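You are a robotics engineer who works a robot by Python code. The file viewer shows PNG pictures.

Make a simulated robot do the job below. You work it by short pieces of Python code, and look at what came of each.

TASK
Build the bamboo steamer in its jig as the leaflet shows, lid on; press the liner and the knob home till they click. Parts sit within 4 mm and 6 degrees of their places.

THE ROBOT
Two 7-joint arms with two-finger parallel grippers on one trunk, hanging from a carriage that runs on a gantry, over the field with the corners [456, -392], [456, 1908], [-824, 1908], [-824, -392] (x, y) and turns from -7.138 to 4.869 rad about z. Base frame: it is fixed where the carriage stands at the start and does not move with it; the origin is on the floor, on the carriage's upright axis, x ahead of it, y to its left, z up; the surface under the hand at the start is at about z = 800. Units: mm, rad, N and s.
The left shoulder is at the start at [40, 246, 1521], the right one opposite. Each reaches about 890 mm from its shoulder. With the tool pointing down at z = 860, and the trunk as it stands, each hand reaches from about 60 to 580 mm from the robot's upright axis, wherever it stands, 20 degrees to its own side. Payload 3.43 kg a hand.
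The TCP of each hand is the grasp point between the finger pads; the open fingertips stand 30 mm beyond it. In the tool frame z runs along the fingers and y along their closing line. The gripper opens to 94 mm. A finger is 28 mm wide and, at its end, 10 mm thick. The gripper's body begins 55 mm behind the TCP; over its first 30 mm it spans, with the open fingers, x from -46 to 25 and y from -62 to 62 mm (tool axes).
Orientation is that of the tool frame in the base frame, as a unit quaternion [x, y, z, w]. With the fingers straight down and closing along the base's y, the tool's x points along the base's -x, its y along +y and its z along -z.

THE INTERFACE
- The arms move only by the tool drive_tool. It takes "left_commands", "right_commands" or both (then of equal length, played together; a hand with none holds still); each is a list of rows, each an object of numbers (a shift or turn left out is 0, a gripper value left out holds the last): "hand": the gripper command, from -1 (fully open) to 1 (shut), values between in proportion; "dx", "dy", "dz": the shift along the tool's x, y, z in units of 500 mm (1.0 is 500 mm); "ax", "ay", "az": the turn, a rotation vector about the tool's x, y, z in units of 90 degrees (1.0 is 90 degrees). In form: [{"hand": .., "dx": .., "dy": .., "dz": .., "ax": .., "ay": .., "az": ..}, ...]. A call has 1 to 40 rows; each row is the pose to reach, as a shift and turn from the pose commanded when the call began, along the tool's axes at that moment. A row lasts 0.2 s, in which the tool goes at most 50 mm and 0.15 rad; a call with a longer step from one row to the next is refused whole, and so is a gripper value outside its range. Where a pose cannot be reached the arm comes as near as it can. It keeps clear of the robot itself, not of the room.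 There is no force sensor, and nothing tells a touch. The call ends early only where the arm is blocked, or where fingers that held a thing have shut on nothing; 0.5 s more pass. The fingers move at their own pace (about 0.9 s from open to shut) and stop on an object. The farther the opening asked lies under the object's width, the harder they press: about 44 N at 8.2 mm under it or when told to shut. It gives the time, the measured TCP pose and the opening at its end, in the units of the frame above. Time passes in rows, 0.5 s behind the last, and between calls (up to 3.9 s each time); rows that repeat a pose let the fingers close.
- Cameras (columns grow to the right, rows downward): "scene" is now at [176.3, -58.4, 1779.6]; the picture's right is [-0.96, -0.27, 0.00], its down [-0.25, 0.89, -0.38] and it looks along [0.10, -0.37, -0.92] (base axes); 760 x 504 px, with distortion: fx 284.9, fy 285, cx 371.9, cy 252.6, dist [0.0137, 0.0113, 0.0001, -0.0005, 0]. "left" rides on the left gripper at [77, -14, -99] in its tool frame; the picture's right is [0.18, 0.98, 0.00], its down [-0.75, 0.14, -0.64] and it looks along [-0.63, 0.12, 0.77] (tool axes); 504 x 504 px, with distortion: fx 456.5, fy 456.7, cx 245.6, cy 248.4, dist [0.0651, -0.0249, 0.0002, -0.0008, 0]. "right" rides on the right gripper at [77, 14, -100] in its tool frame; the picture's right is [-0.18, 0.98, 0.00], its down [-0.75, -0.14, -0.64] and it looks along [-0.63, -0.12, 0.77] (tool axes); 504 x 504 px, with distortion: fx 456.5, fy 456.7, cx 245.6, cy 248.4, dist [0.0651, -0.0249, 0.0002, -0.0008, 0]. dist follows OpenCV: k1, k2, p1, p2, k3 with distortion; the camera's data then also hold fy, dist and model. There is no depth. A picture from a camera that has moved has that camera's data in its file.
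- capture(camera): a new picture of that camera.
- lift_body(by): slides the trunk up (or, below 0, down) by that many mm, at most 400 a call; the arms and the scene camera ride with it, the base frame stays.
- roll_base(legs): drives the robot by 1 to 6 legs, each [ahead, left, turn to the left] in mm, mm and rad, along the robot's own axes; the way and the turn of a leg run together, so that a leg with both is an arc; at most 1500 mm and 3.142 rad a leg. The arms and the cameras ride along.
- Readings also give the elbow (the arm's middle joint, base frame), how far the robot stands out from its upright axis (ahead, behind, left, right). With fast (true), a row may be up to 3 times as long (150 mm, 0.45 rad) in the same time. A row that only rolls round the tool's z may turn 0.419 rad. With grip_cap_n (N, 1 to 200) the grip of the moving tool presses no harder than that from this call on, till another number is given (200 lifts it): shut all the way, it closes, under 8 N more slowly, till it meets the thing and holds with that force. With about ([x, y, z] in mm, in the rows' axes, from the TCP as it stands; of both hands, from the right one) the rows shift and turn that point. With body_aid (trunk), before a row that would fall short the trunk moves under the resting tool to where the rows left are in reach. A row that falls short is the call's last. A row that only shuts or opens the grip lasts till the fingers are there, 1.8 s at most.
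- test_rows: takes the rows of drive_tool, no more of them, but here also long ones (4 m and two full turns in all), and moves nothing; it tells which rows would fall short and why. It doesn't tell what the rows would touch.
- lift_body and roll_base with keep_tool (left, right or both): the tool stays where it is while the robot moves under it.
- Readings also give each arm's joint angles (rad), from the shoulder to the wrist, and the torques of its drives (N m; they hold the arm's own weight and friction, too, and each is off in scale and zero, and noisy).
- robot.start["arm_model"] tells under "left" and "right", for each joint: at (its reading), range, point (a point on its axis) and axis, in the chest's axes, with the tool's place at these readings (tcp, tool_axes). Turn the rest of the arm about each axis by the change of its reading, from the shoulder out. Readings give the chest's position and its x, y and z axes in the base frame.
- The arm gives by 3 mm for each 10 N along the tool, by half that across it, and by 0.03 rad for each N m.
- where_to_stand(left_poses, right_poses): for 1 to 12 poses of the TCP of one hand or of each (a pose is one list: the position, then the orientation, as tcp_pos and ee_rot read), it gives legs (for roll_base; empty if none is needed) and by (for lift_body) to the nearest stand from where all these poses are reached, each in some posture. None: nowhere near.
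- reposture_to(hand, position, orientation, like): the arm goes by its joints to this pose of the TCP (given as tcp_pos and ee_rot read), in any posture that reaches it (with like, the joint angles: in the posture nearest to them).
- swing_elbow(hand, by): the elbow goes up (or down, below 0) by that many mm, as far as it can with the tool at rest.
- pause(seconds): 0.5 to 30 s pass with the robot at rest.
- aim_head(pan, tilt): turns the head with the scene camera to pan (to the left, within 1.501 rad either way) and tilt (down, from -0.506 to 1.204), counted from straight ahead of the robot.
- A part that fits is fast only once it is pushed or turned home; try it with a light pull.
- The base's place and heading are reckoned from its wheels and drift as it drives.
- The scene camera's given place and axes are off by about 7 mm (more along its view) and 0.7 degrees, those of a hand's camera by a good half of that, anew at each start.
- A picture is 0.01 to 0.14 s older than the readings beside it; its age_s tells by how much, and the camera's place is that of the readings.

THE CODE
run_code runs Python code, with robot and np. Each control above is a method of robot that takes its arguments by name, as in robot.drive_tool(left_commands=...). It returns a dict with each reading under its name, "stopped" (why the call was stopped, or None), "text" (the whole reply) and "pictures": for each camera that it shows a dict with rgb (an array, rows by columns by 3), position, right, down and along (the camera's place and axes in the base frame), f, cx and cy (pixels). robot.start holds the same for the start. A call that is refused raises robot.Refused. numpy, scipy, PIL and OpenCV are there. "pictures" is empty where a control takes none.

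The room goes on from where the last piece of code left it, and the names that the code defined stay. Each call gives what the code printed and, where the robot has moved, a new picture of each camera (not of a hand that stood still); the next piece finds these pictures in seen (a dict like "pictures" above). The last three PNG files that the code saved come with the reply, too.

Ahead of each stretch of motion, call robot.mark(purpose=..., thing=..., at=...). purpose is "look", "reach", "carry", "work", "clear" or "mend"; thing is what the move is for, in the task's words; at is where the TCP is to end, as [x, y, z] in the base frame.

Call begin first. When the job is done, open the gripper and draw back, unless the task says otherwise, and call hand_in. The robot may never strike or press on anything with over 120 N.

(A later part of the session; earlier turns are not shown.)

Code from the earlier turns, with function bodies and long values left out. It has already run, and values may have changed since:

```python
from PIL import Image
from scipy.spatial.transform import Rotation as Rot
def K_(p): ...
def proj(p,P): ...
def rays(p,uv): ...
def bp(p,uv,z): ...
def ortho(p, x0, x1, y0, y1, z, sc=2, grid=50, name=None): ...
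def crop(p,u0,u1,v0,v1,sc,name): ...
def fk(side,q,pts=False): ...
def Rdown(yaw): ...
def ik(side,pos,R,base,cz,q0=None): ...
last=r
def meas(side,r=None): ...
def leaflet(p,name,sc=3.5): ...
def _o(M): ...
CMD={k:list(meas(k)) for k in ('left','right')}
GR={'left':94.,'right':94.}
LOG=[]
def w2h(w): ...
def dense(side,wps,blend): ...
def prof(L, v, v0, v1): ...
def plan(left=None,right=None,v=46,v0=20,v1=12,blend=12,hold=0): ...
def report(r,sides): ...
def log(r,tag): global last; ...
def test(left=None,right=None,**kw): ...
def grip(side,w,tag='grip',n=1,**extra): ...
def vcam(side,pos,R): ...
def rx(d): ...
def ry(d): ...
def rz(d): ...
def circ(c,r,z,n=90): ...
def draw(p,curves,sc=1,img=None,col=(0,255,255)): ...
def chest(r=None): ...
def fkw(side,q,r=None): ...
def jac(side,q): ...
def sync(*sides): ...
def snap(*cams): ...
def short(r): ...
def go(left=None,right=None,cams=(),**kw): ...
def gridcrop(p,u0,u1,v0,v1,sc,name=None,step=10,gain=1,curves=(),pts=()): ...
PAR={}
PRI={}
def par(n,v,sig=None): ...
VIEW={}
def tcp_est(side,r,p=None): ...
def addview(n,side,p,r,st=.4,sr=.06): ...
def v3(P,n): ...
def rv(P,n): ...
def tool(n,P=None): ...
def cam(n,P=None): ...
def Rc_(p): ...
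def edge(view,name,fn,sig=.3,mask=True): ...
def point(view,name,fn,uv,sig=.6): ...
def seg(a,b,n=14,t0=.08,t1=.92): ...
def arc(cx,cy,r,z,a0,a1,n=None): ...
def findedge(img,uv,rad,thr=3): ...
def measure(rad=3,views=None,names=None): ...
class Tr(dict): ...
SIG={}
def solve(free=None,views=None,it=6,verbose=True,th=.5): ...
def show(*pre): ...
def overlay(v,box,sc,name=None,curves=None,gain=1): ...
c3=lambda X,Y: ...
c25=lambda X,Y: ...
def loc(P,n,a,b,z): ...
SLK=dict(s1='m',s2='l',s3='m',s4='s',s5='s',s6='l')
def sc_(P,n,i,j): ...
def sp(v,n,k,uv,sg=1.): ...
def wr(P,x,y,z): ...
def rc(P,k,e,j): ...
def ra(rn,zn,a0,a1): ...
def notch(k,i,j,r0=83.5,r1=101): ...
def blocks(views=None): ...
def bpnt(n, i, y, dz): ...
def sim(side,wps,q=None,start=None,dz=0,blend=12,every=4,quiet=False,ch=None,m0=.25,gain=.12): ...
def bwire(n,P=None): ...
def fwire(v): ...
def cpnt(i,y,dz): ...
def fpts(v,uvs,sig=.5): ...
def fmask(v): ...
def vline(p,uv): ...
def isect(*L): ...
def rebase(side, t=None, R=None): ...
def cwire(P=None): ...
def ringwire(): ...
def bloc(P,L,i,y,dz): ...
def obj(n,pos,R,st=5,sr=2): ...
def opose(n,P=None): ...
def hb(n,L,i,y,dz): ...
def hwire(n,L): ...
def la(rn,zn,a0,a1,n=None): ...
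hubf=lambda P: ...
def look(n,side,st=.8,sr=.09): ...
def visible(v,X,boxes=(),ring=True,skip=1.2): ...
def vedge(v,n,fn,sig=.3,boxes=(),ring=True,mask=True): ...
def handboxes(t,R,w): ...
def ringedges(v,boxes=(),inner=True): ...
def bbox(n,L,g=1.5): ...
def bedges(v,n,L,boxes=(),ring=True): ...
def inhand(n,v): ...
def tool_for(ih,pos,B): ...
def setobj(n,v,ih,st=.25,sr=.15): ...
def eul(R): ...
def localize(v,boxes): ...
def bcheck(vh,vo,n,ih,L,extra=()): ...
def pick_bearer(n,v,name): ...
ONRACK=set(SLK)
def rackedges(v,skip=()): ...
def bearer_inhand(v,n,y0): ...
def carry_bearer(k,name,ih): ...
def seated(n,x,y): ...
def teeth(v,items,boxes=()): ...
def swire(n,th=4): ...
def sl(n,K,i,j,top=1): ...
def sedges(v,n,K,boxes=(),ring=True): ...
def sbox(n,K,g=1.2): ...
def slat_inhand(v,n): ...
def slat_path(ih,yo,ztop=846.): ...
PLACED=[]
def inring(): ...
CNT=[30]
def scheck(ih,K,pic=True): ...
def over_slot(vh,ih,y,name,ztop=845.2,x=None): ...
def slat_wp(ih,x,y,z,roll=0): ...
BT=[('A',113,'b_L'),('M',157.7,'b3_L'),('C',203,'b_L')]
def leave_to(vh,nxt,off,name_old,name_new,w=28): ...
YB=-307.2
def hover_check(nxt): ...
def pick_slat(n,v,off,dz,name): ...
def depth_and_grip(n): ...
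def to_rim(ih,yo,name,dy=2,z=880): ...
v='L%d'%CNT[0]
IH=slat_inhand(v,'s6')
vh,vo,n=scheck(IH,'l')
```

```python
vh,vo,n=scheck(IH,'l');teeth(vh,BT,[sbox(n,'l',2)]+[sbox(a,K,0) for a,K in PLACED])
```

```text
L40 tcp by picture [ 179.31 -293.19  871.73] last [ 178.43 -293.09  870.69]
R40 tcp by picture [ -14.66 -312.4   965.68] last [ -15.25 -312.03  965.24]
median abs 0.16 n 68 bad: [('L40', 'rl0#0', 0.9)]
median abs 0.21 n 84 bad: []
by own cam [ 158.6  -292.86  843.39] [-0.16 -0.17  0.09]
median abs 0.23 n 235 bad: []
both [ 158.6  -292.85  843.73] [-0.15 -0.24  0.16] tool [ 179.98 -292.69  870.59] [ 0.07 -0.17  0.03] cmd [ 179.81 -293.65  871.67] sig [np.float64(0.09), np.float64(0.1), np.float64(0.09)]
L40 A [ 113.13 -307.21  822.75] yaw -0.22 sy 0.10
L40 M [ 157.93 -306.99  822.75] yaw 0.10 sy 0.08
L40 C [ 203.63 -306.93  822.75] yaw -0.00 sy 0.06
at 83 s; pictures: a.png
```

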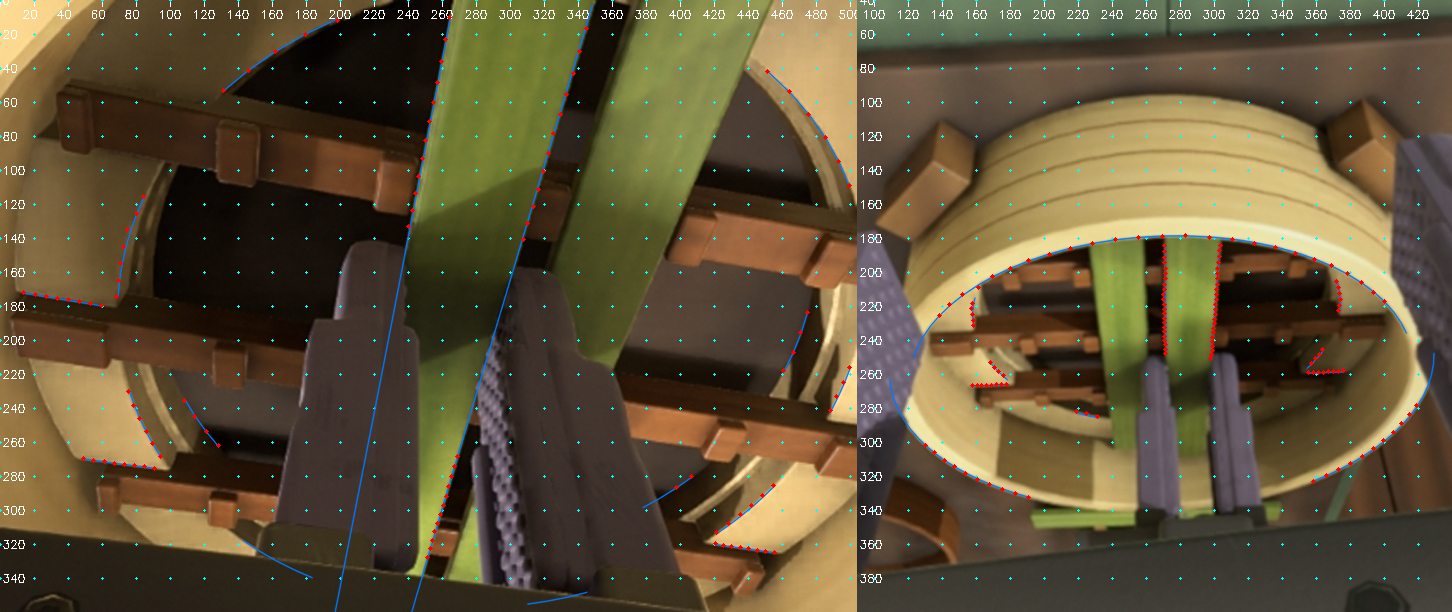

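```python
def nudge(vh,d,dyaw=0,tag='nudge',first=None):
    rebase('left',*tool(vh));p0,R0c=CMD['left'];d=np.array(d,float)
    W=[(p0+d,rz(dyaw)@R0c)] if first is None else [(p0+[d[0],d[1],first],rz(dyaw)@R0c),(p0+d,)]
    if first is None: go(left=W,blend=0,v=3,v0=3,v1=3,tag=tag)
    else: rows_go('left',[W[0],(W[1][0],W[0][1])],tag)
def rows_go(side,poses,tag,w=None,**extra):
    p0,R0_=CMD[side];rows=[]
    for pp,RR in poses:
        d=R0_.T@(pp-p0)/500;a=Rot.from_matrix(R0_.T@RR).as_rotvec()/(np.pi/2);rows.append(dict(dx=float(d[0]),dy=float(d[1]),dz=float(d[2]),ax=float(a[0]),ay=float(a[1]),az=float(a[2])))
        if w is not None: rows[-1]['hand']=w2h(w)
    r=robot.drive_tool(**{side+'_commands':rows},**extra);CMD[side]=[poses[-1][0],poses[-1][1]]
    if w is not None: GR[side]=w
    report(r,[side]);log(r,tag);return r
nudge(vh,[-.4,-.25,-1.7],-.05,'s6 in')
```

```text
left tcp [ 178.3 -292.8  869.9] err [-1.3  0.1  1. ] rot err deg [ 0.05  0.17 -0.1 ] w 18.7 
   q [0.253, 0.464, -0.981, 1.456, -0.958, -0.988, 0.304] tau [8.15, 1.79, 3.37, 4.29, -0.25, -0.04, -0.07] elbow [421.4, -129.7, 1218.9]
t 83.3 chest [50.9, 16.6, 1520.6] stopped None
LOG 44 s6 in []
at 83 s; pictures: scene
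```

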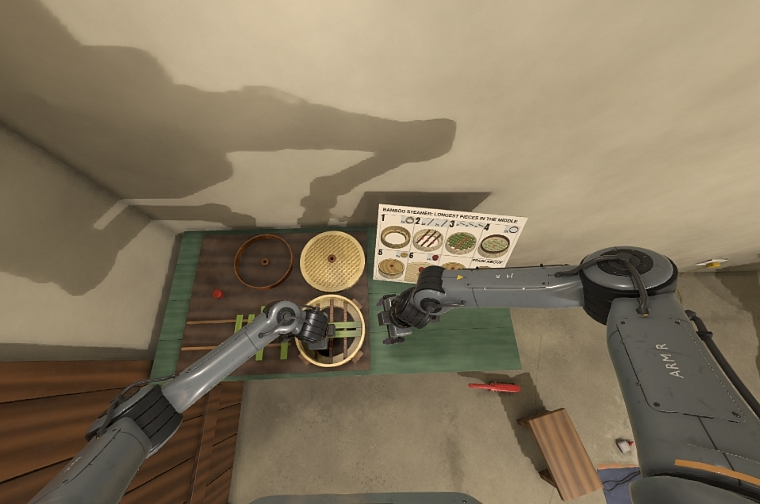

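```python
vh,vo,n=scheck(IH,'l',False);teeth(vh,BT,[sbox(n,'l',2)]+[sbox(a,K,0) for a,K in PLACED]);gridcrop(cam(vh),190,380,40,200,6,'a.png',gain=2);
```

```text
L41 tcp by picture [ 179.01 -293.42  871.61] last [ 178.05 -292.95  870.52]
R41 tcp by picture [ -14.56 -312.51  965.68] last [ -15.2  -312.27  965.23]
median abs 0.18 n 66 bad: []
median abs 0.21 n 86 bad: []
by own cam [ 158.31 -293.01  843.42] [-0.19 -0.14  0.08]
median abs 0.23 n 235 bad: []
both [ 158.31 -293.01  843.71] [-0.18 -0.24  0.17] tool [ 179.7  -292.84  870.62] [ 0.04 -0.14  0.02] cmd [ 179.58 -292.94  868.89] sig [np.float64(0.09), np.float64(0.09), np.float64(0.09)]
L41 A [ 113.09 -307.17  822.75] yaw -0.23 sy 0.11
L41 M [ 157.98 -307.61  822.75] yaw 0.07 sy 0.10
L41 C [ 203.63 -306.95  822.75] yaw 0.03 sy 0.06
at 83 s; pictures: a.png
```

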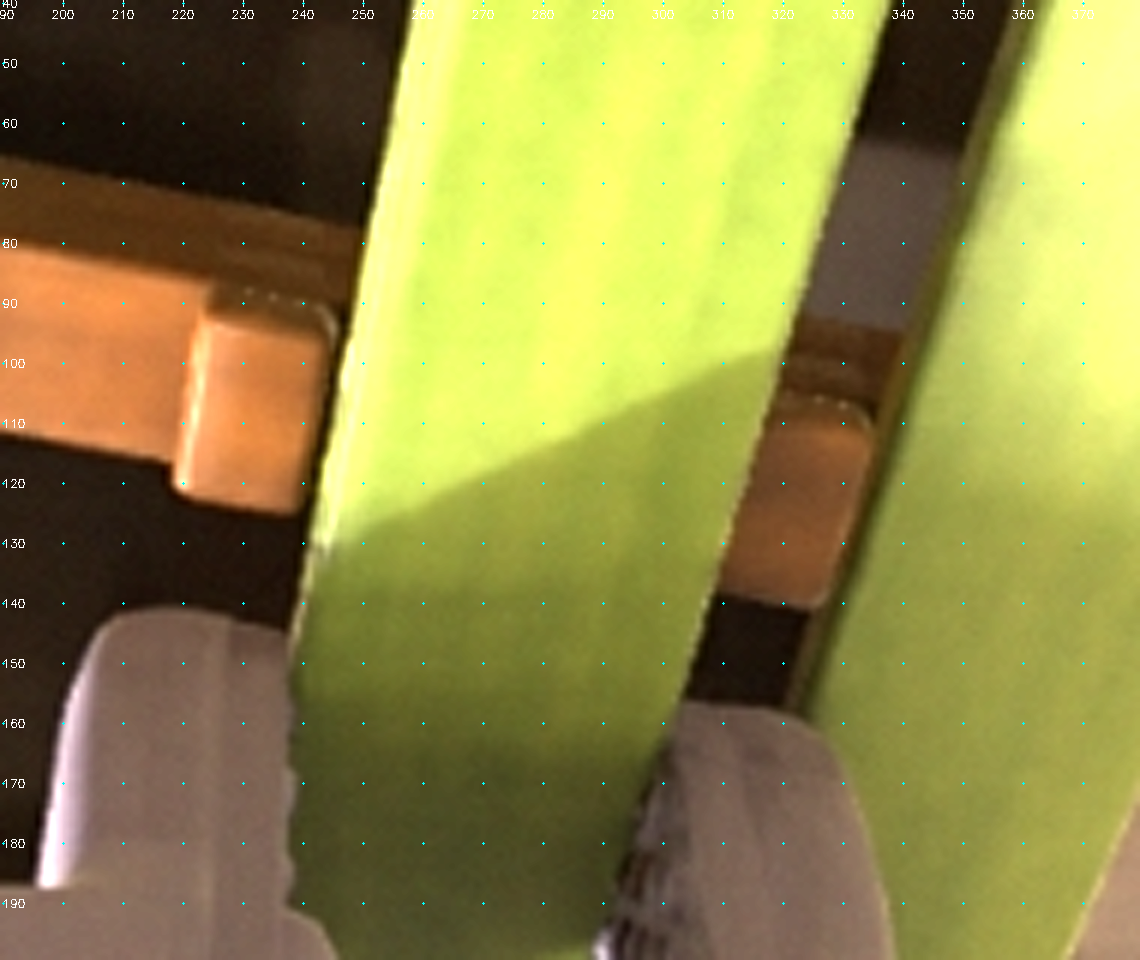

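```python
nudge(vh,[0,0,-1.5],0,'s6 in 2')
```

```text
left tcp [ 178.2 -292.8  869.8] err [-1.5  0.   0.7] rot err deg [-0.04  0.14 -0.13] w 18.7 
   q [0.253, 0.464, -0.983, 1.456, -0.953, -0.99, 0.302] tau [8.38, 0.43, 2.91, 3.64, -0.17, 0.11, 0.0] elbow [421.4, -129.7, 1218.9]
t 83.8 chest [51.0, 16.7, 1520.7] stopped None
LOG 45 s6 in 2 []
at 84 s; pictures: scene
```

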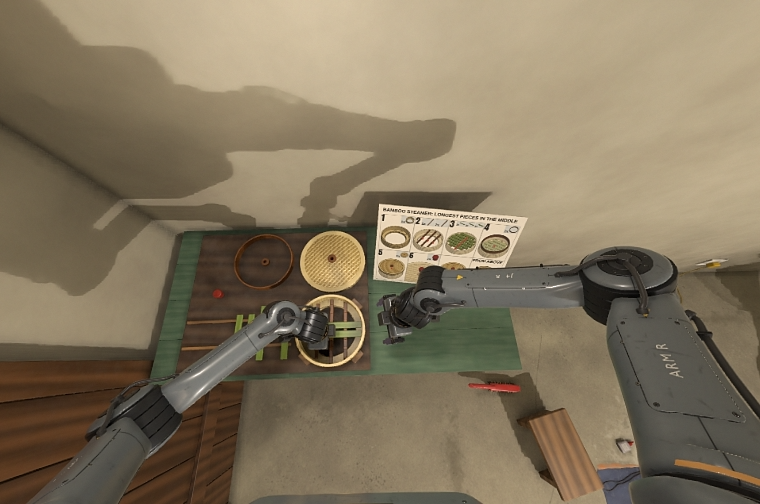

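```python
vh,vo,n=scheck(IH,'l',False);teeth(vh,BT,[sbox(n,'l',2)]+[sbox(a,K,0) for a,K in PLACED]);gridcrop(cam(vo),210,330,170,300,8,'a.png',gain=1.3);
```

```text
L42 tcp by picture [ 179.02 -293.4   871.53] last [ 178.08 -292.97  870.37]
R42 tcp by picture [ -14.35 -312.41  965.5 ] last [ -14.73 -312.27  965.21]
median abs 0.17 n 66 bad: []
median abs 0.22 n 84 bad: []
by own cam [ 158.27 -293.03  843.36] [-0.32 -0.13  0.07]
median abs 0.22 n 233 bad: []
both [ 158.27 -293.01  843.66] [-0.31 -0.23  0.14] tool [ 179.67 -292.79  870.55] [-0.09 -0.13  0.01] cmd [ 179.7  -292.84  869.12] sig [np.float64(0.09), np.float64(0.1), np.float64(0.09)]
L42 A [ 113.08 -307.16  822.75] yaw -0.22 sy 0.11
L42 M [ 157.92 -307.75  822.75] yaw 0.04 sy 0.09
L42 C [ 203.59 -306.92  822.75] yaw 0.01 sy 0.06
at 84 s; pictures: a.png
```

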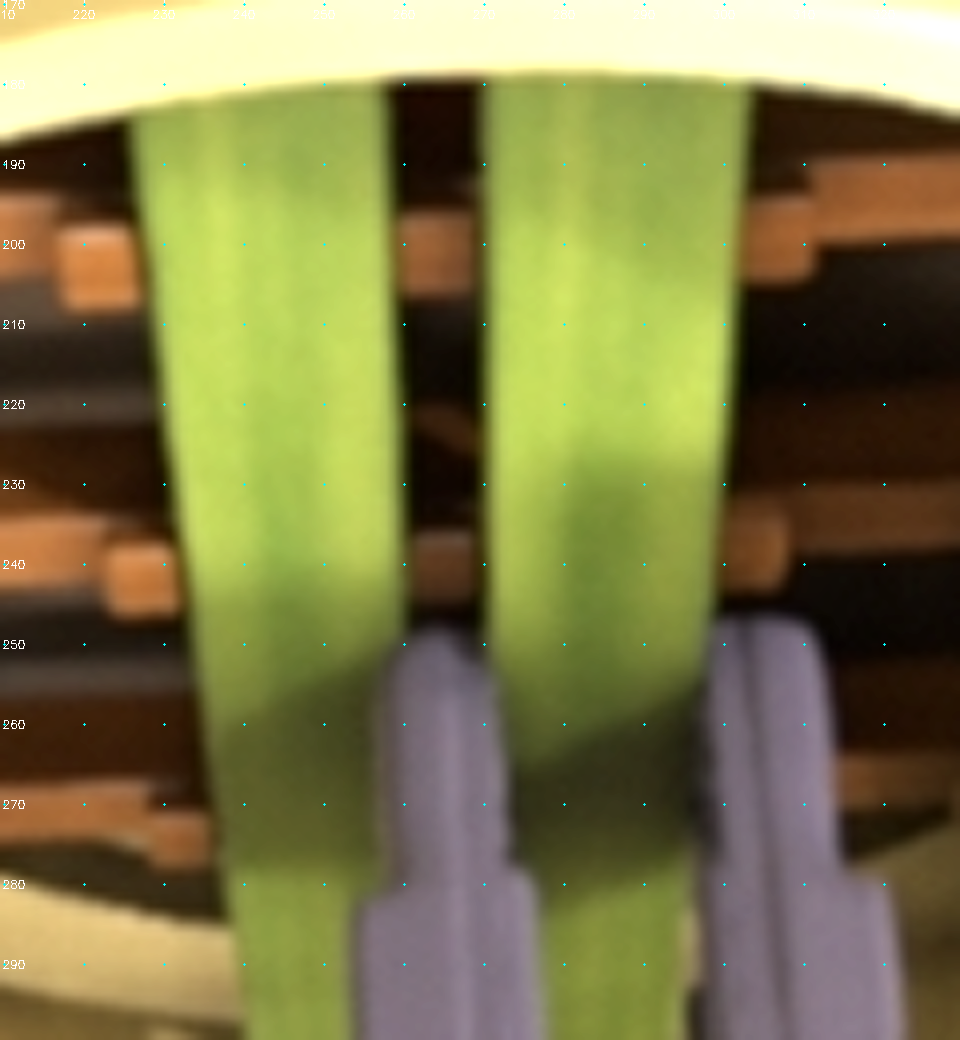

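```python
nudge(vh,[0,0,3.0],0,'s6 unload')
```

```text
left tcp [ 178.4 -294.   870.9] err [-1.3 -1.2 -2.7] rot err deg [ 0.09 -0.1  -0.01] w 18.7 
   q [0.253, 0.463, -0.981, 1.456, -0.956, -0.991, 0.304] tau [8.55, 0.45, 3.69, 4.14, -0.37, 0.01, -0.04] elbow [424.4, -126.9, 1219.0]
t 84.3 chest [50.9, 16.5, 1520.5] stopped None
LOG 46 s6 unload []
at 84 s; pictures: scene
```

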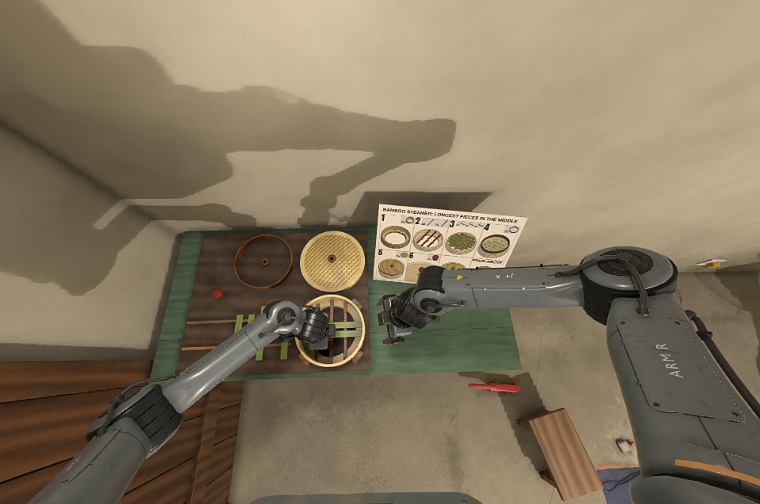

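```python
vh,vo,n=scheck(IH,'l',False);SB=[sbox(n,'l',2)]+[sbox(a,K,0) for a,K in PLACED];teeth(vh,BT,SB);teeth(vo,BT,SB+handboxes(*tool(vh),19))
Image.fromarray(np.hstack([ortho(cam(v_),95,220,-400,-215,838.5,6,14) for v_ in (vh,vo)])).save('a.png')
```

```text
L43 tcp by picture [ 178.1  -292.75  870.31] last [ 177.95 -293.87  871.04]
R43 tcp by picture [ -14.56 -312.5   965.49] last [ -15.17 -312.35  965.09]
median abs 0.11 n 65 bad: []
median abs 0.19 n 85 bad: []
by own cam [ 157.67 -293.24  843.37] [-0.33 -0.22  0.15]
median abs 0.2 n 232 bad: []
both [ 157.66 -293.25  843.63] [-0.33 -0.34  0.25] tool [ 179.02 -292.97  870.59] [-0.1  -0.22  0.09] cmd [ 179.67 -292.79  873.55] sig [np.float64(0.09), np.float64(0.1), np.float64(0.09)]
L43 A [ 113.56 -307.15  822.75] yaw 0.24 sy 0.11
L43 M [ 157.94 -307.6   822.75] yaw 0.10 sy 0.09
L43 C [ 203.54 -306.95  822.75] yaw 0.04 sy 0.06
R43 A [ 112.34 -307.25  822.75] yaw 0.12 sy 0.13
R43 M [ 156.77 -307.06  822.75] yaw 0.17 sy 0.13
R43 C [ 201.91 -307.51  822.75] yaw 0.15 sy 0.19
at 84 s; pictures: a.png
```

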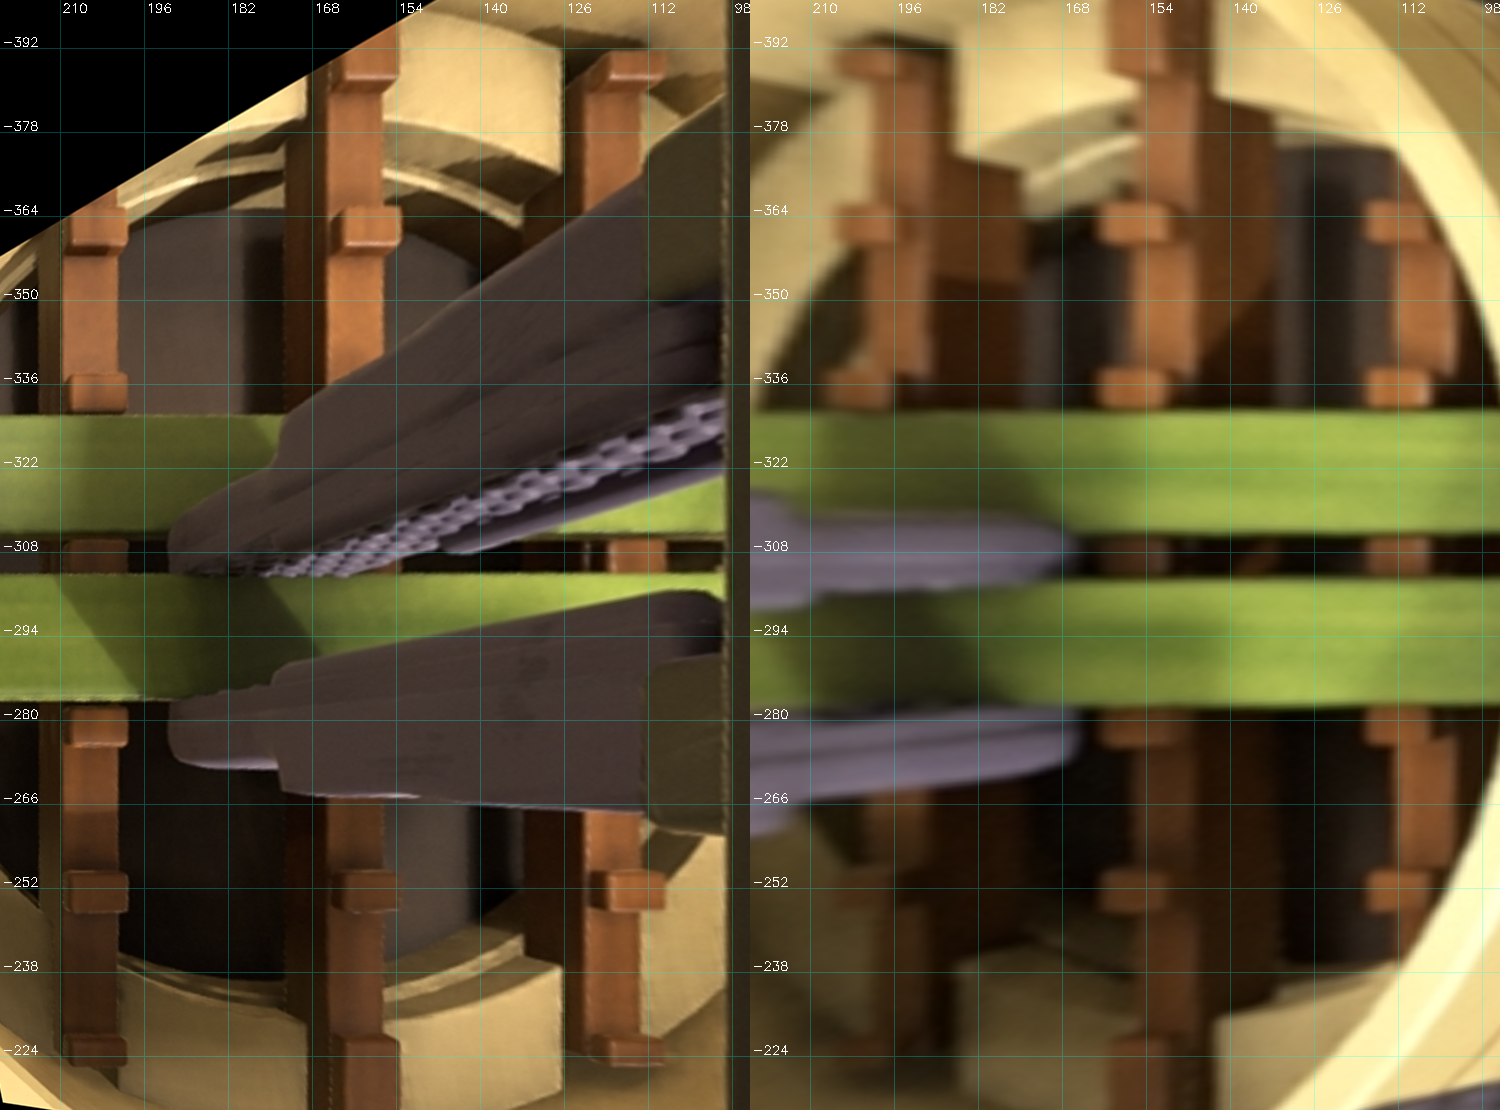

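```python
robot.mark(purpose='clear',thing='the second long slat',at=(CMD['left'][0]+[0,0,50]).tolist());grip('left',24,tag='release s6');
```

```text
left tcp [ 178.3 -294.1  870.9] err [-1.4 -1.3 -2.7] rot err deg [-0.03 -0.1  -0.01] w 23.6 
   q [0.253, 0.464, -0.983, 1.456, -0.953, -0.99, 0.302] tau [8.3, 1.76, 3.45, 4.05, -0.33, -0.01, -0.07] elbow [421.3, -130.5, 1220.7]
t 85.1 chest [50.8, 16.6, 1520.6] stopped None
LOG 47 release s6 []
at 85 s; pictures: scene, left
```

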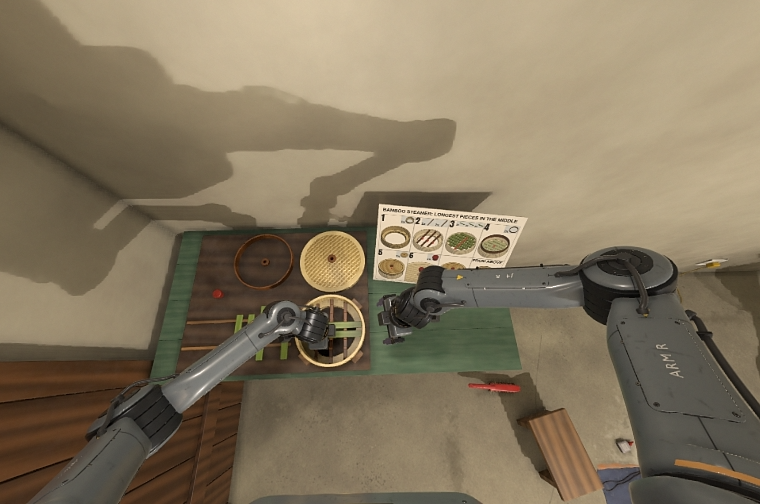

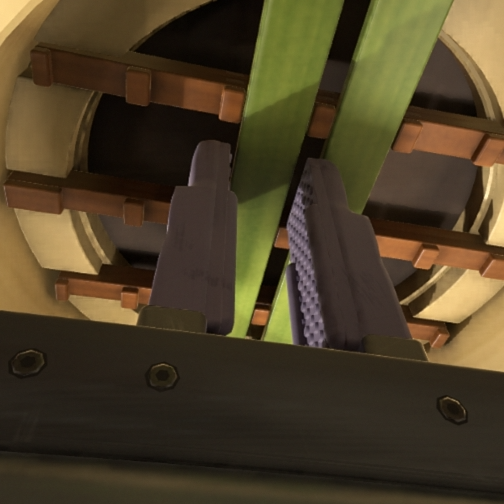

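```python
def after_drop(K,yo):
    CNT[0]+=1;vh,vo,n='L%d'%CNT[0],'R%d'%CNT[0],'u%d'%CNT[0]
    look(vh,'left');look(vo,'right');obj(n,[PAR['rg_x'],YB+yo,838.8],rz(-90),1.5,.5);PRI[n+'_rx']=(0,4)
    localize(vh,[sbox(n,K,3)]+inring());localize(vo,[sbox(n,K,3)]+inring()+handboxes(*tool(vh),24))
    sedges(vh,n,K);sedges(vo,n,K,handboxes(*tool(vh),24))
    for rad in (5,2): measure(rad,[vh,vo],[n]);solve(free=[n+'_'],views=[vh,vo],th=1.2,verbose=rad==2)
    print('slat',opose(n)[0],eul(opose(n)[1]@rz(90)),'tool',tool(vh)[0])
    Image.fromarray(np.hstack([gridcrop(cam(vh),130,420,0,290,2.6,step=50,gain=1.4),gridcrop(cam(vo),130,410,110,362,3,step=50)])[:]).save('a.png') if False else None
    A_=gridcrop(cam(vh),130,420,0,250,3,step=50,gain=1.4);B_=gridcrop(cam(vo),130,410,110,360,3,step=50);Image.fromarray(np.hstack([A_,B_])).save('a.png')
    return vh,vo,n
vh,vo,n=after_drop('l',14)
```

```text
L44 tcp by picture [ 177.9  -292.91  870.21] last [ 177.93 -293.7   870.87]
R44 tcp by picture [ -14.77 -312.63  965.67] last [ -15.33 -312.32  965.23]
median abs 0.12 n 63 bad: []
median abs 0.19 n 85 bad: []
median abs 0.2 n 246 bad: []
slat [ 158.05 -293.2   838.9 ] [ 0.07 -0.35  0.19] tool [ 178.82 -293.17  870.54]
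at 85 s; pictures: a.png
```

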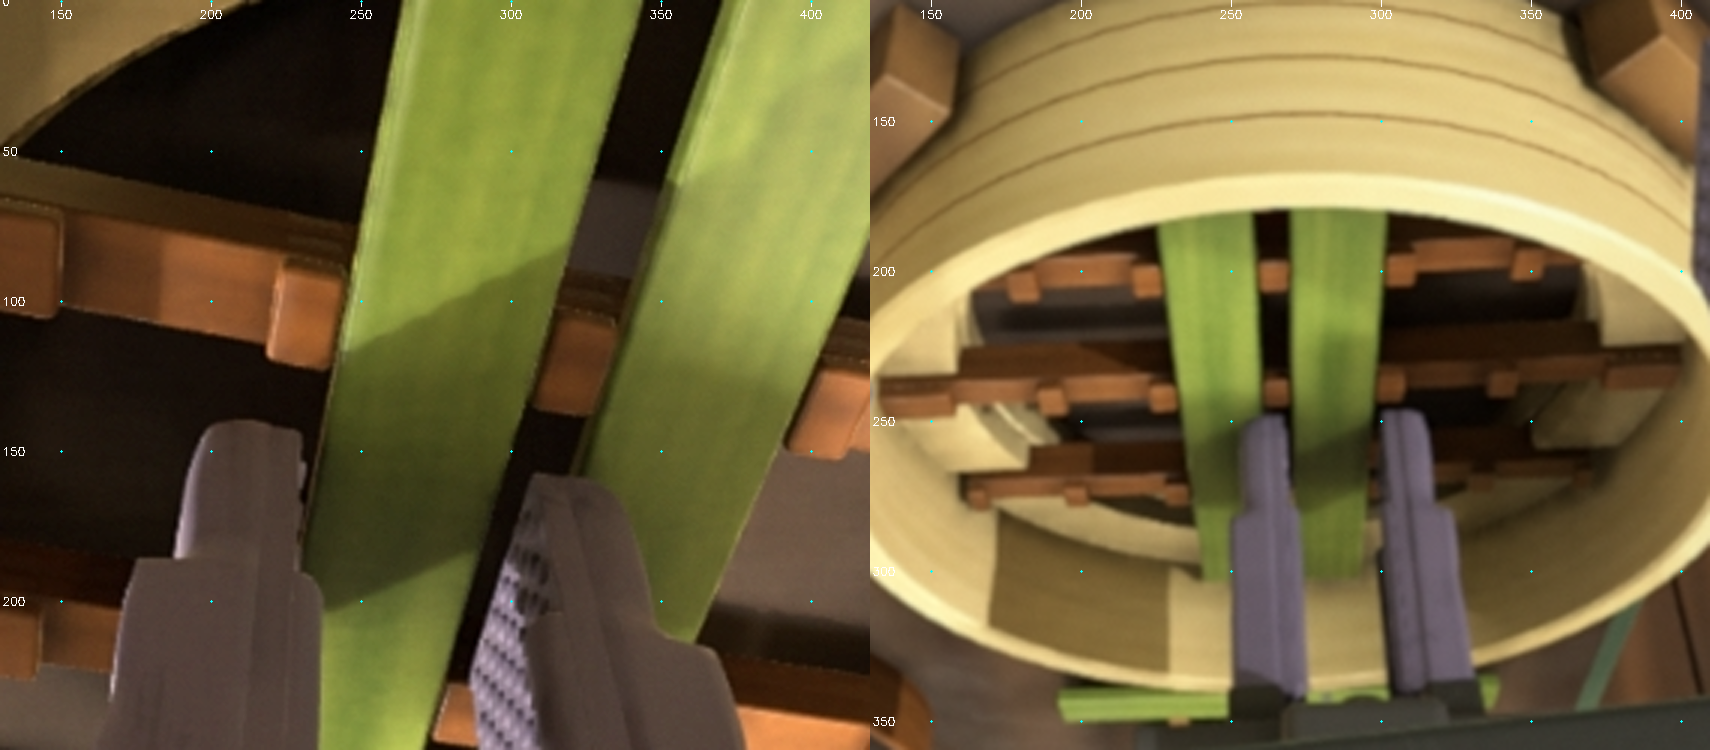

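```python
def go_next(vh,nxt,name_new,off=0):
    rebase('left',*tool(vh));p0=CMD['left'][0];yin=p0[1]+np.clip(PAR['rg_y']-p0[1],-12,12)
    g=np.array([PAR[nxt+'_x'],PAR[nxt+'_y']+off,861])
    W=[([p0[0],p0[1],p0[2]+10],),([p0[0],yin,918],),([p0[0]+12,yin,924],Rdown(-84),GR['left']),([g[0]-(25 if g[0]>330 else 6),g[1],922 if g[0]<400 else 910],Rdown(-3),28),(g+[0,0,25],Rdown(0)),(g,)]
    sim('left',W,quiet=True,blend=6)
    robot.mark(purpose='reach',thing=name_new,at=[g[0],g[1],851.5])
    go(left=W,blend=6,v0=14,v1=8,tag='hover '+nxt)
PLACED.append((n,'l'));YB=-307.15
go_next(vh,'s1','the first middle-length slat')
```

```text
worst margin 0.20 j5 err 0.0 smin 0.071 [-0.03  0.52 -0.46  1.45 -0.89 -0.98  1.36] elbow [ 451.  -53. 1218.]
left tcp [ 305.3 -311.8  858.9] err [-0.9 -1.8 -2.1] rot err deg [ 0.57  0.08 -0.4 ] w 26.6 
   q [-0.031, 0.487, -0.428, 1.431, -0.895, -1.005, 1.316] tau [6.56, 5.78, 3.21, 5.15, -0.37, -0.02, -0.01] elbow [444.3, -51.4, 1216.2]
t 88.9 chest [50.7, 16.6, 1520.6] stopped None
LOG 48 hover s1 []
at 89 s; pictures: scene, left
```

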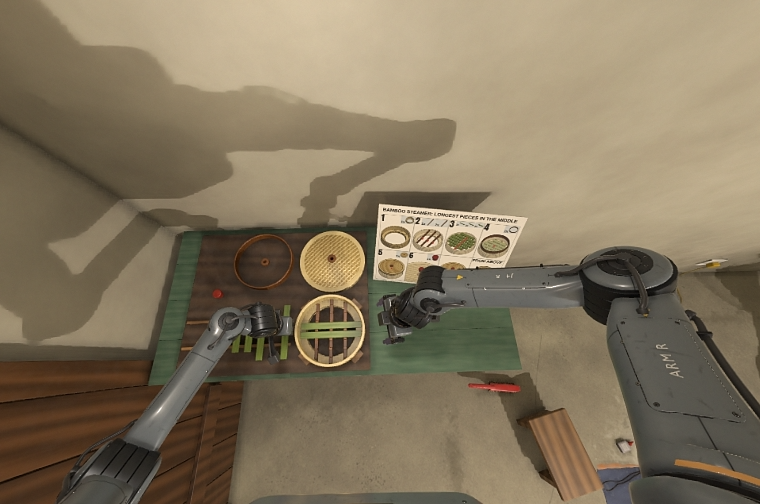

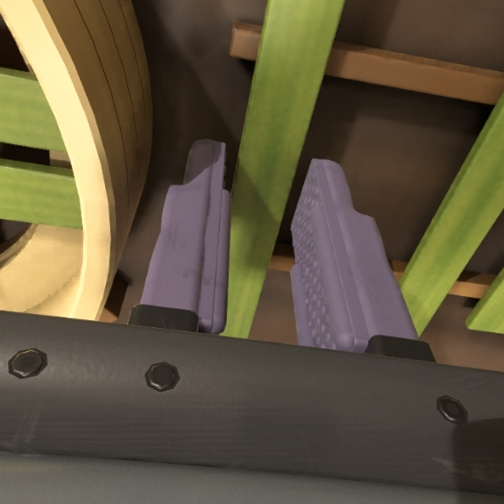

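```python
vh,vo=hover_check('s1')
```

```text
L45 tcp by picture [ 306.16 -311.58  859.23] last [ 304.58 -311.64  858.93]
median abs 0.17 n 48 bad: []
L45_tx=-1.31(0.08)  L45_rx=-0.07(0.08)  L45_ty=1.21(0.09)  L45_ry=-0.01(0.08)  L45_tz=-0.16(0.22)  L45_rz=-0.08(0.05)
tool [ 304.85 -310.36  859.08] [ 0.56  0.08 -0.37] slat 306.1862873601869 -309.9970924918215
R45 tcp by picture [ -14.79 -312.51  965.65] last [ -15.46 -312.27  965.23]
median abs 0.26 n 108 bad: []
R45 A [ 112.38 -307.27  822.75] yaw 0.16 sy 0.13
R45 M [ 157.01 -307.22  822.75] yaw 0.07 sy 0.13
R45 C [ 202.26 -307.3   822.75] yaw 0.08 sy 0.14
at 89 s; pictures: a.png
```

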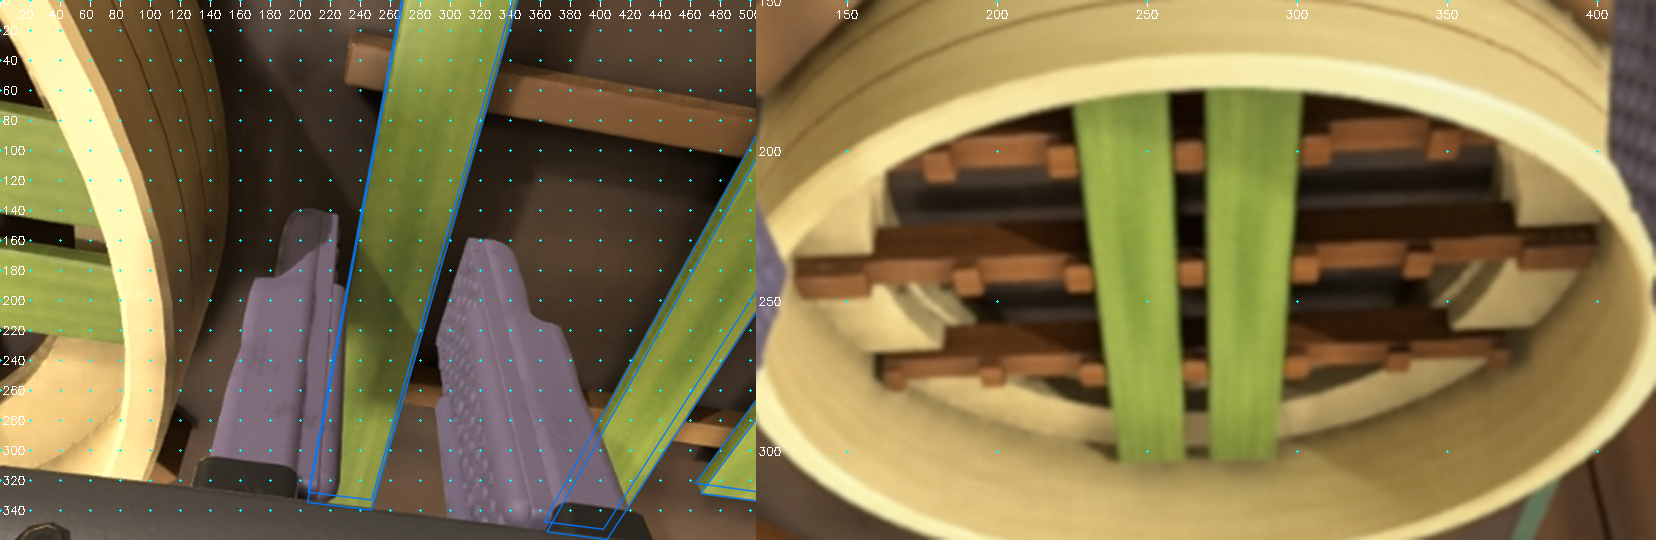

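```python
def pick_slat(n,v,off,dz,name):
    rebase('left',*tool(v));p_=np.array([PAR[n+'_x'],PAR[n+'_y']+off,PAR['sl_z']+30-dz])
    robot.mark(purpose='reach',thing=name,at=p_.tolist())
    rows_go('left',[(p_+[0,0,3],Rdown(0)),(p_,Rdown(0))],'at '+n);grip('left',0,tag='grip '+n)
pick_slat('s1',vh,0,2.3,'the first middle-length slat')
```

```text
left tcp [ 308.5 -310.   851.8] err [ 2.3 -0.   0.3] rot err deg [0.   0.16 0.16] w 26.6 
   q [-0.035, 0.496, -0.445, 1.419, -0.848, -0.983, 1.295] tau [5.71, 6.09, 3.12, 4.95, -0.44, -0.02, -0.05] elbow [444.0, -52.6, 1217.5]
t 89.5 chest [50.7, 16.6, 1520.6] stopped None
LOG 49 at s1 []
left tcp [ 308.5 -310.   851.8] err [ 2.3 -0.   0.3] rot err deg [0.   0.16 0.16] w 18.9 
   q [-0.035, 0.497, -0.445, 1.419, -0.846, -0.983, 1.293] tau [6.38, 5.78, 3.4, 4.57, -0.43, -0.14, -0.02] elbow [444.0, -52.6, 1217.5]
t 90.3 chest [50.7, 16.6, 1520.6] stopped None
LOG 50 grip s1 []
at 90 s; pictures: scene, left
```

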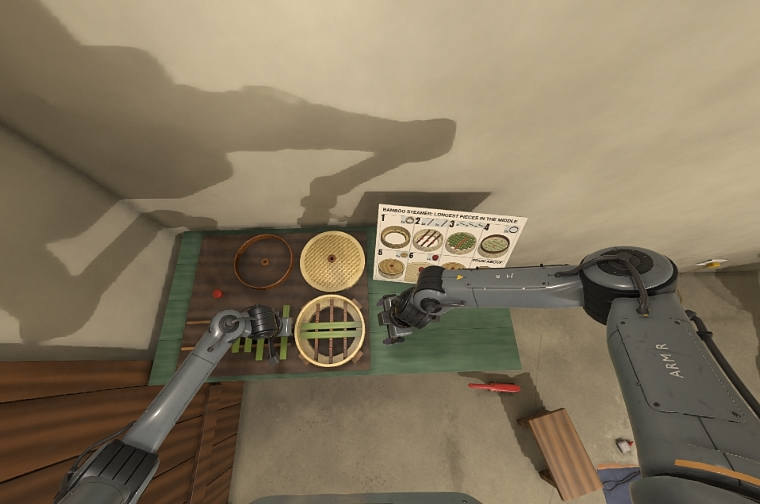

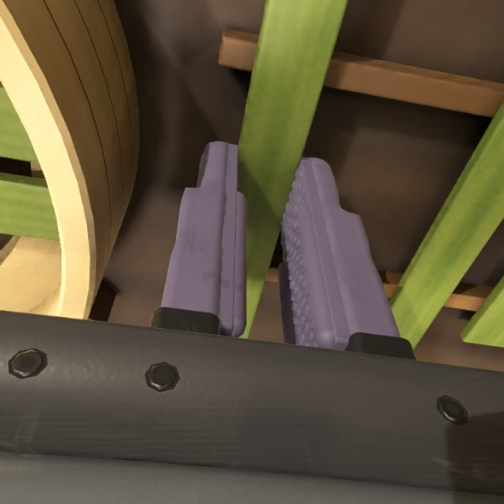

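```python
def to_slot(ih,yo,name,short_=2.5,inw=17):
    p0=CMD['left'][0];sg=np.sign(yo);pe,R_=tool_for(ih,[PAR['rg_x']+.3,YB+yo-sg*short_,847.5],rz(-90));X,Y,Z=pe;Yi=YB+yo-sg*inw
    W=[(p0+[0,0,40],),([p0[0]-(3 if p0[0]<400 else 40),p0[1],927],Rdown(-3)),([X+3,Yi,925],R_),([X,Yi,905],),([X,Yi,Z+9],),(pe,)]
    sim('left',W,quiet=True,blend=5)
    robot.mark(purpose='carry',thing=name,at=[X,YB+yo,872])
    rows,end=plan(left=W,blend=5,v0=12,v1=4);print(np.array([p0+CMD['left'][1]@[q['dx']*500,q['dy']*500,q['dz']*500] for q in rows['left_commands']])[-7:].round())
    go(left=W,blend=5,v0=12,v1=4,tag=name+' near slot')
CNT[0]+=1;v='L%d'%CNT[0];IH=slat_inhand(v,'s1');rebase('left',*tool(v));assert 26<IH[0][2]<29 and 18<last['left_width']<20
to_slot(IH,-42,'the first middle-length slat')
```

```text
L46 tcp by picture [ 308.18 -310.58  853.91] last [ 308.05 -310.38  852.14]
median abs 0.1 n 11 bad: []
L46_tx=-0.95(0.51)  L46_rx=-0.00(0.09)  L46_ty=0.00(0.80)  L46_ry=0.02(0.09)  L46_tz=-0.77(0.63)  L46_rz=0.00(0.08)
in hand [ 0.59  0.16 28.82] [ 0.03 -0.05  0.09] slat [ 307.37 -310.    824.33]
  worst margin 0.18 j5 err 0.0 smin 0.066 [ 0.39  0.37 -1.    1.29 -1.01 -0.94  0.32] elbow [ 391. -171. 1226.]
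[[ 181. -329.  925.]
 [ 169. -331.  925.]
 [ 159. -332.  914.]
 [ 158. -332.  892.]
 [ 158. -338.  882.]
 [ 158. -343.  878.]
 [ 158. -347.  876.]]
left tcp [ 157.  -345.2  874.9] err [-0.8  1.3 -1.4] rot err deg [-0.05  0.43 -0.02] w 18.9 
   q [0.356, 0.361, -0.955, 1.295, -0.998, -0.965, 0.269] tau [11.27, -0.31, 3.77, 4.5, -0.36, -0.01, -0.03] elbow [392.5, -160.7, 1223.9]
t 94.4 chest [50.7, 16.6, 1520.6] stopped None
LOG 51 the first middle-length slat near slot []
at 94 s; pictures: scene, left, b.png
```

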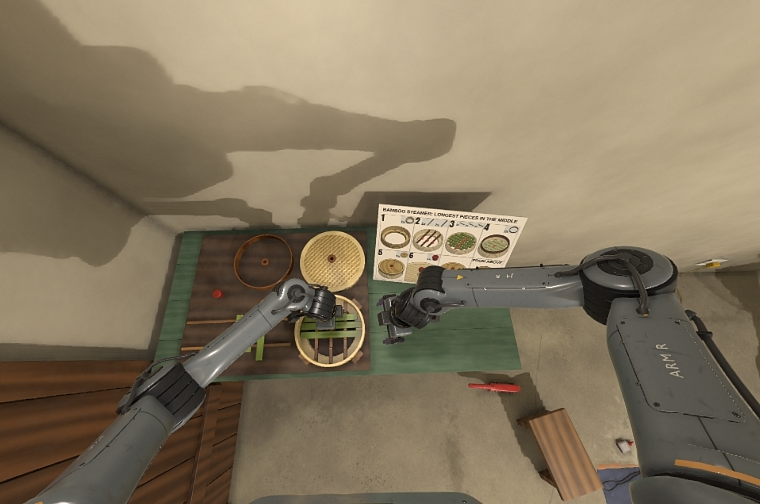

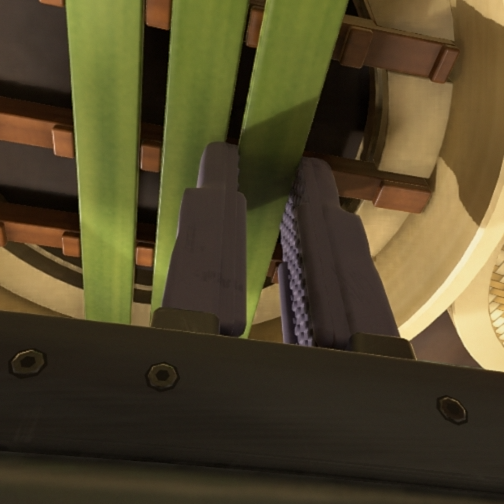

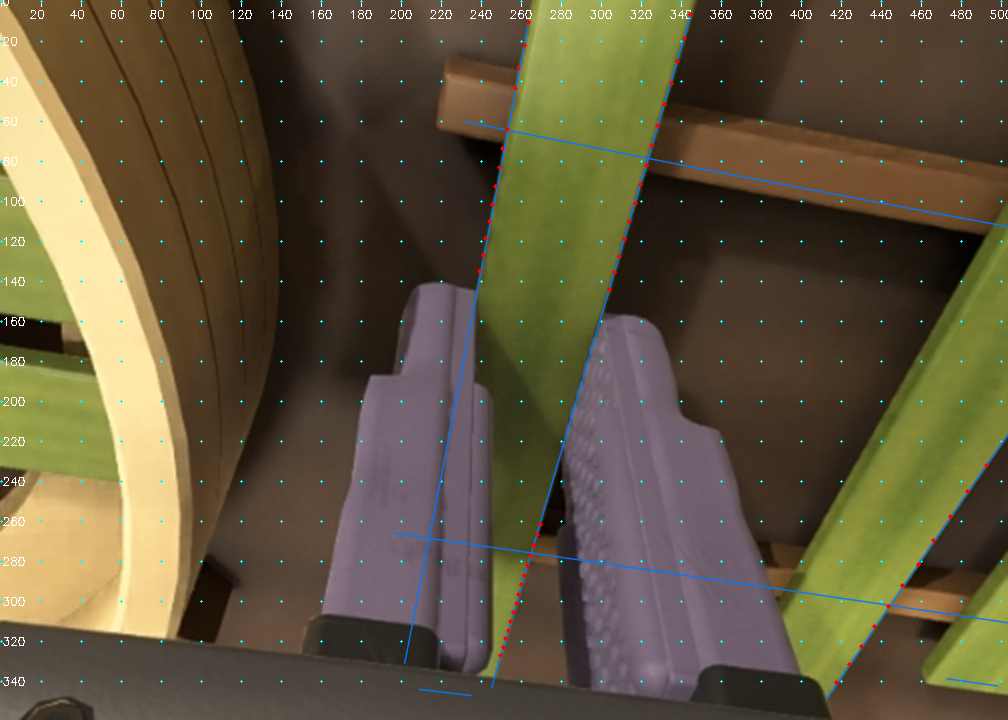

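```python
def slot_check(K,yo,pic=True):
    vh,vo,n=scheck(IH,K,pic);teeth(vh,BT,[sbox(n,K,2)]+[sbox(a,K_,0) for a,K_ in PLACED])
    t,R=opose(n);print('offset x %.2f y %.2f yaw %.2f bottom %.2f'%(t[0]-PAR['rg_x'],t[1]-YB-yo,eul(R@rz(90))[2],t[2]-4));return vh,vo,n
vh,vo,n=slot_check('m',-42)
```

```text
L47 tcp by picture [ 157.12 -344.89  875.19] last [ 156.88 -345.2   874.99]
R47 tcp by picture [ -14.89 -312.53  965.65] last [ -15.49 -312.32  965.23]
median abs 0.47 n 33 bad: [('L47', 'rl2#0', 1.0), ('L47', 'rl5#0', 1.0)]
median abs 0.21 n 80 bad: []
by own cam [ 158.32 -345.08  846.51] [-0.01  0.3  -0.01]
median abs 0.3 n 191 bad: []
both [ 158.33 -345.13  846.79] [0.01 0.25 0.06] tool [ 157.76 -345.07  875.1 ] [ 0.04  0.35 -0.08] cmd [ 157.77 -346.51  876.32] sig [np.float64(0.19), np.float64(0.16), np.float64(0.19)]
L47 A [ 113.03 -307.36  822.75] yaw 0.06 sy 0.09
L47 M [ 157.49 -307.55  822.75] yaw -0.08 sy 0.08
L47 C [ 203.56 -307.65  822.75] yaw -0.24 sy 0.07
offset x 0.28 y 4.02 yaw 0.06 bottom 842.79
at 94 s; pictures: a.png
```

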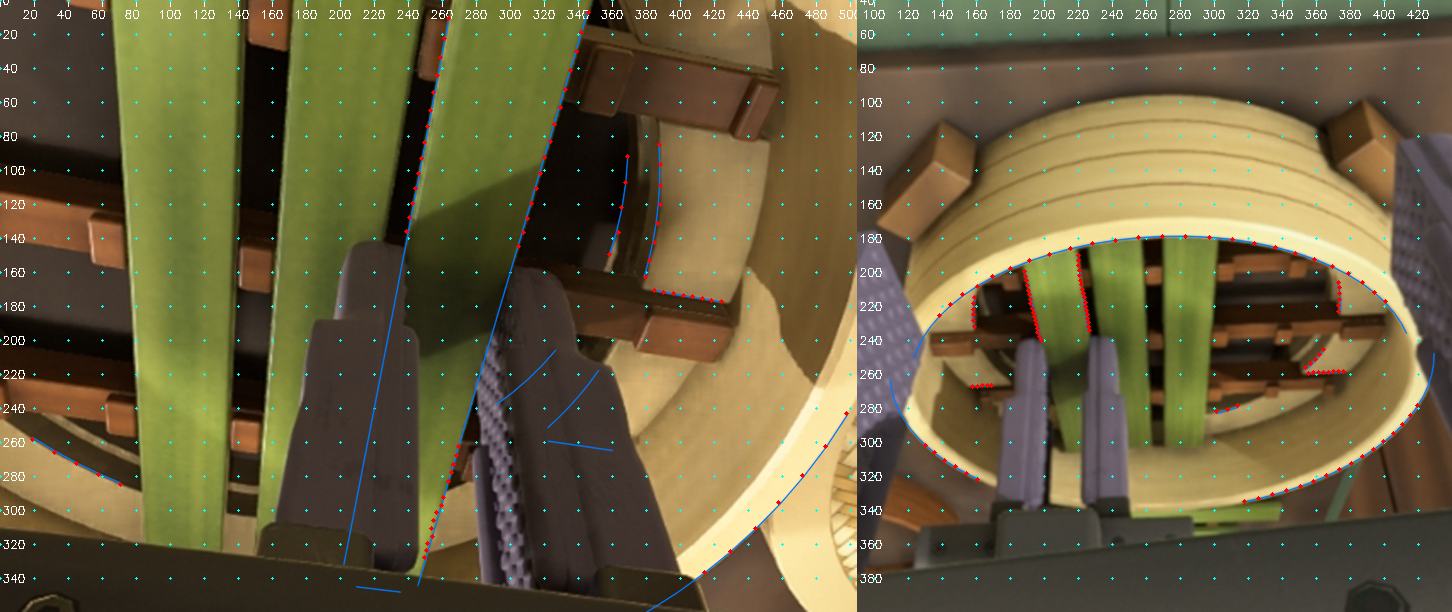

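```python
_rack=rackedges
def rackedges(v,skip=()):
    # start from the averaged readings, then search wide
    t0=tcp_est('left',last)[0] if VIEW[v].get('t0') is None else VIEW[v]['t0'];d=(t0-VIEW[v]['t'])*.6+[-.2,.6,-.2]
    for a,x in zip('xyz',d): PAR[v+'_t'+a]=x
    _rack(v,skip);assert SIG[v+'_ty']<.3,'no lock'
def slat_inhand(v,n,new=True):
    if new: look(v,'left')
    rackedges(v,[n]);t,R=tool(v);m='g'+n
    for a in 'xyz': PAR.pop(m+'_t'+a,0);PAR.pop(m+'_r'+a,0)
    obj(m,[t[0],PAR[n+'_y'],PAR['sl_z']],rz(eul(R@Rdown(0).T)[2]),.3,.2);PRI[m+'_ry']=(0,.05)
    sedges(v,m,SLK[n],ring=False)
    for rad in (5,2): measure(rad,[v],[m]);solve(free=[m+'_'],views=[v],verbose=False)
    ih=inhand(m,v);print('in hand',ih[0],eul(Rdown(0)@ih[1]),'slat',opose(m)[0]);ONRACK.discard(n);overlay(v,(0,504,0,360),1.5,'b.png');return ih
VIEW['L46']['t0']=tcp_est('left',LOG[50]['r'])[0];IH=slat_inhand('L46','s1',False)
vh,vo,n=slot_check('m',-42,False)
Image.fromarray(np.hstack([ortho(cam(v_),55,220,-400,-260,838.5,5,14) for v_ in (vh,vo)])).save('a.png')
```

```text
median abs 0.24 n 70 bad: []
L46_tx=-0.83(0.06)  L46_rx=0.05(0.08)  L46_ty=1.69(0.09)  L46_ry=0.02(0.08)  L46_tz=-1.06(0.20)  L46_rz=0.09(0.04)
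in hand [-1.12  0.16 28.85] [-0.02 -0.05  0.1 ] slat [ 307.5 -310.   824. ]
L48 tcp by picture [ 157.12 -344.89  875.19] last [ 156.88 -345.2   874.99]
R48 tcp by picture [ -14.89 -312.53  965.65] last [ -15.49 -312.32  965.23]
median abs 0.46 n 33 bad: [('L48', 'rl2#0', 1.0), ('L48', 'rl5#0', 1.0)]
median abs 0.18 n 80 bad: []
by own cam [ 156.62 -345.06  846.5 ] [-0.01  0.35 -0.  ]
median abs 0.29 n 190 bad: []
both [ 156.62 -345.12  846.77] [0.01 0.32 0.1 ] tool [ 157.79 -345.03  875.15] [ 0.03  0.35 -0.09] cmd [ 157.77 -346.51  876.32] sig [np.float64(0.19), np.float64(0.16), np.float64(0.19)]
L48 A [ 113.05 -307.3   822.75] yaw 0.06 sy 0.09
L48 M [ 157.52 -307.51  822.75] yaw -0.08 sy 0.08
L48 C [ 203.58 -307.62  822.75] yaw -0.23 sy 0.08
offset x -1.43 y 4.03 yaw 0.10 bottom 842.77
at 94 s; pictures: b.png, a.png
```

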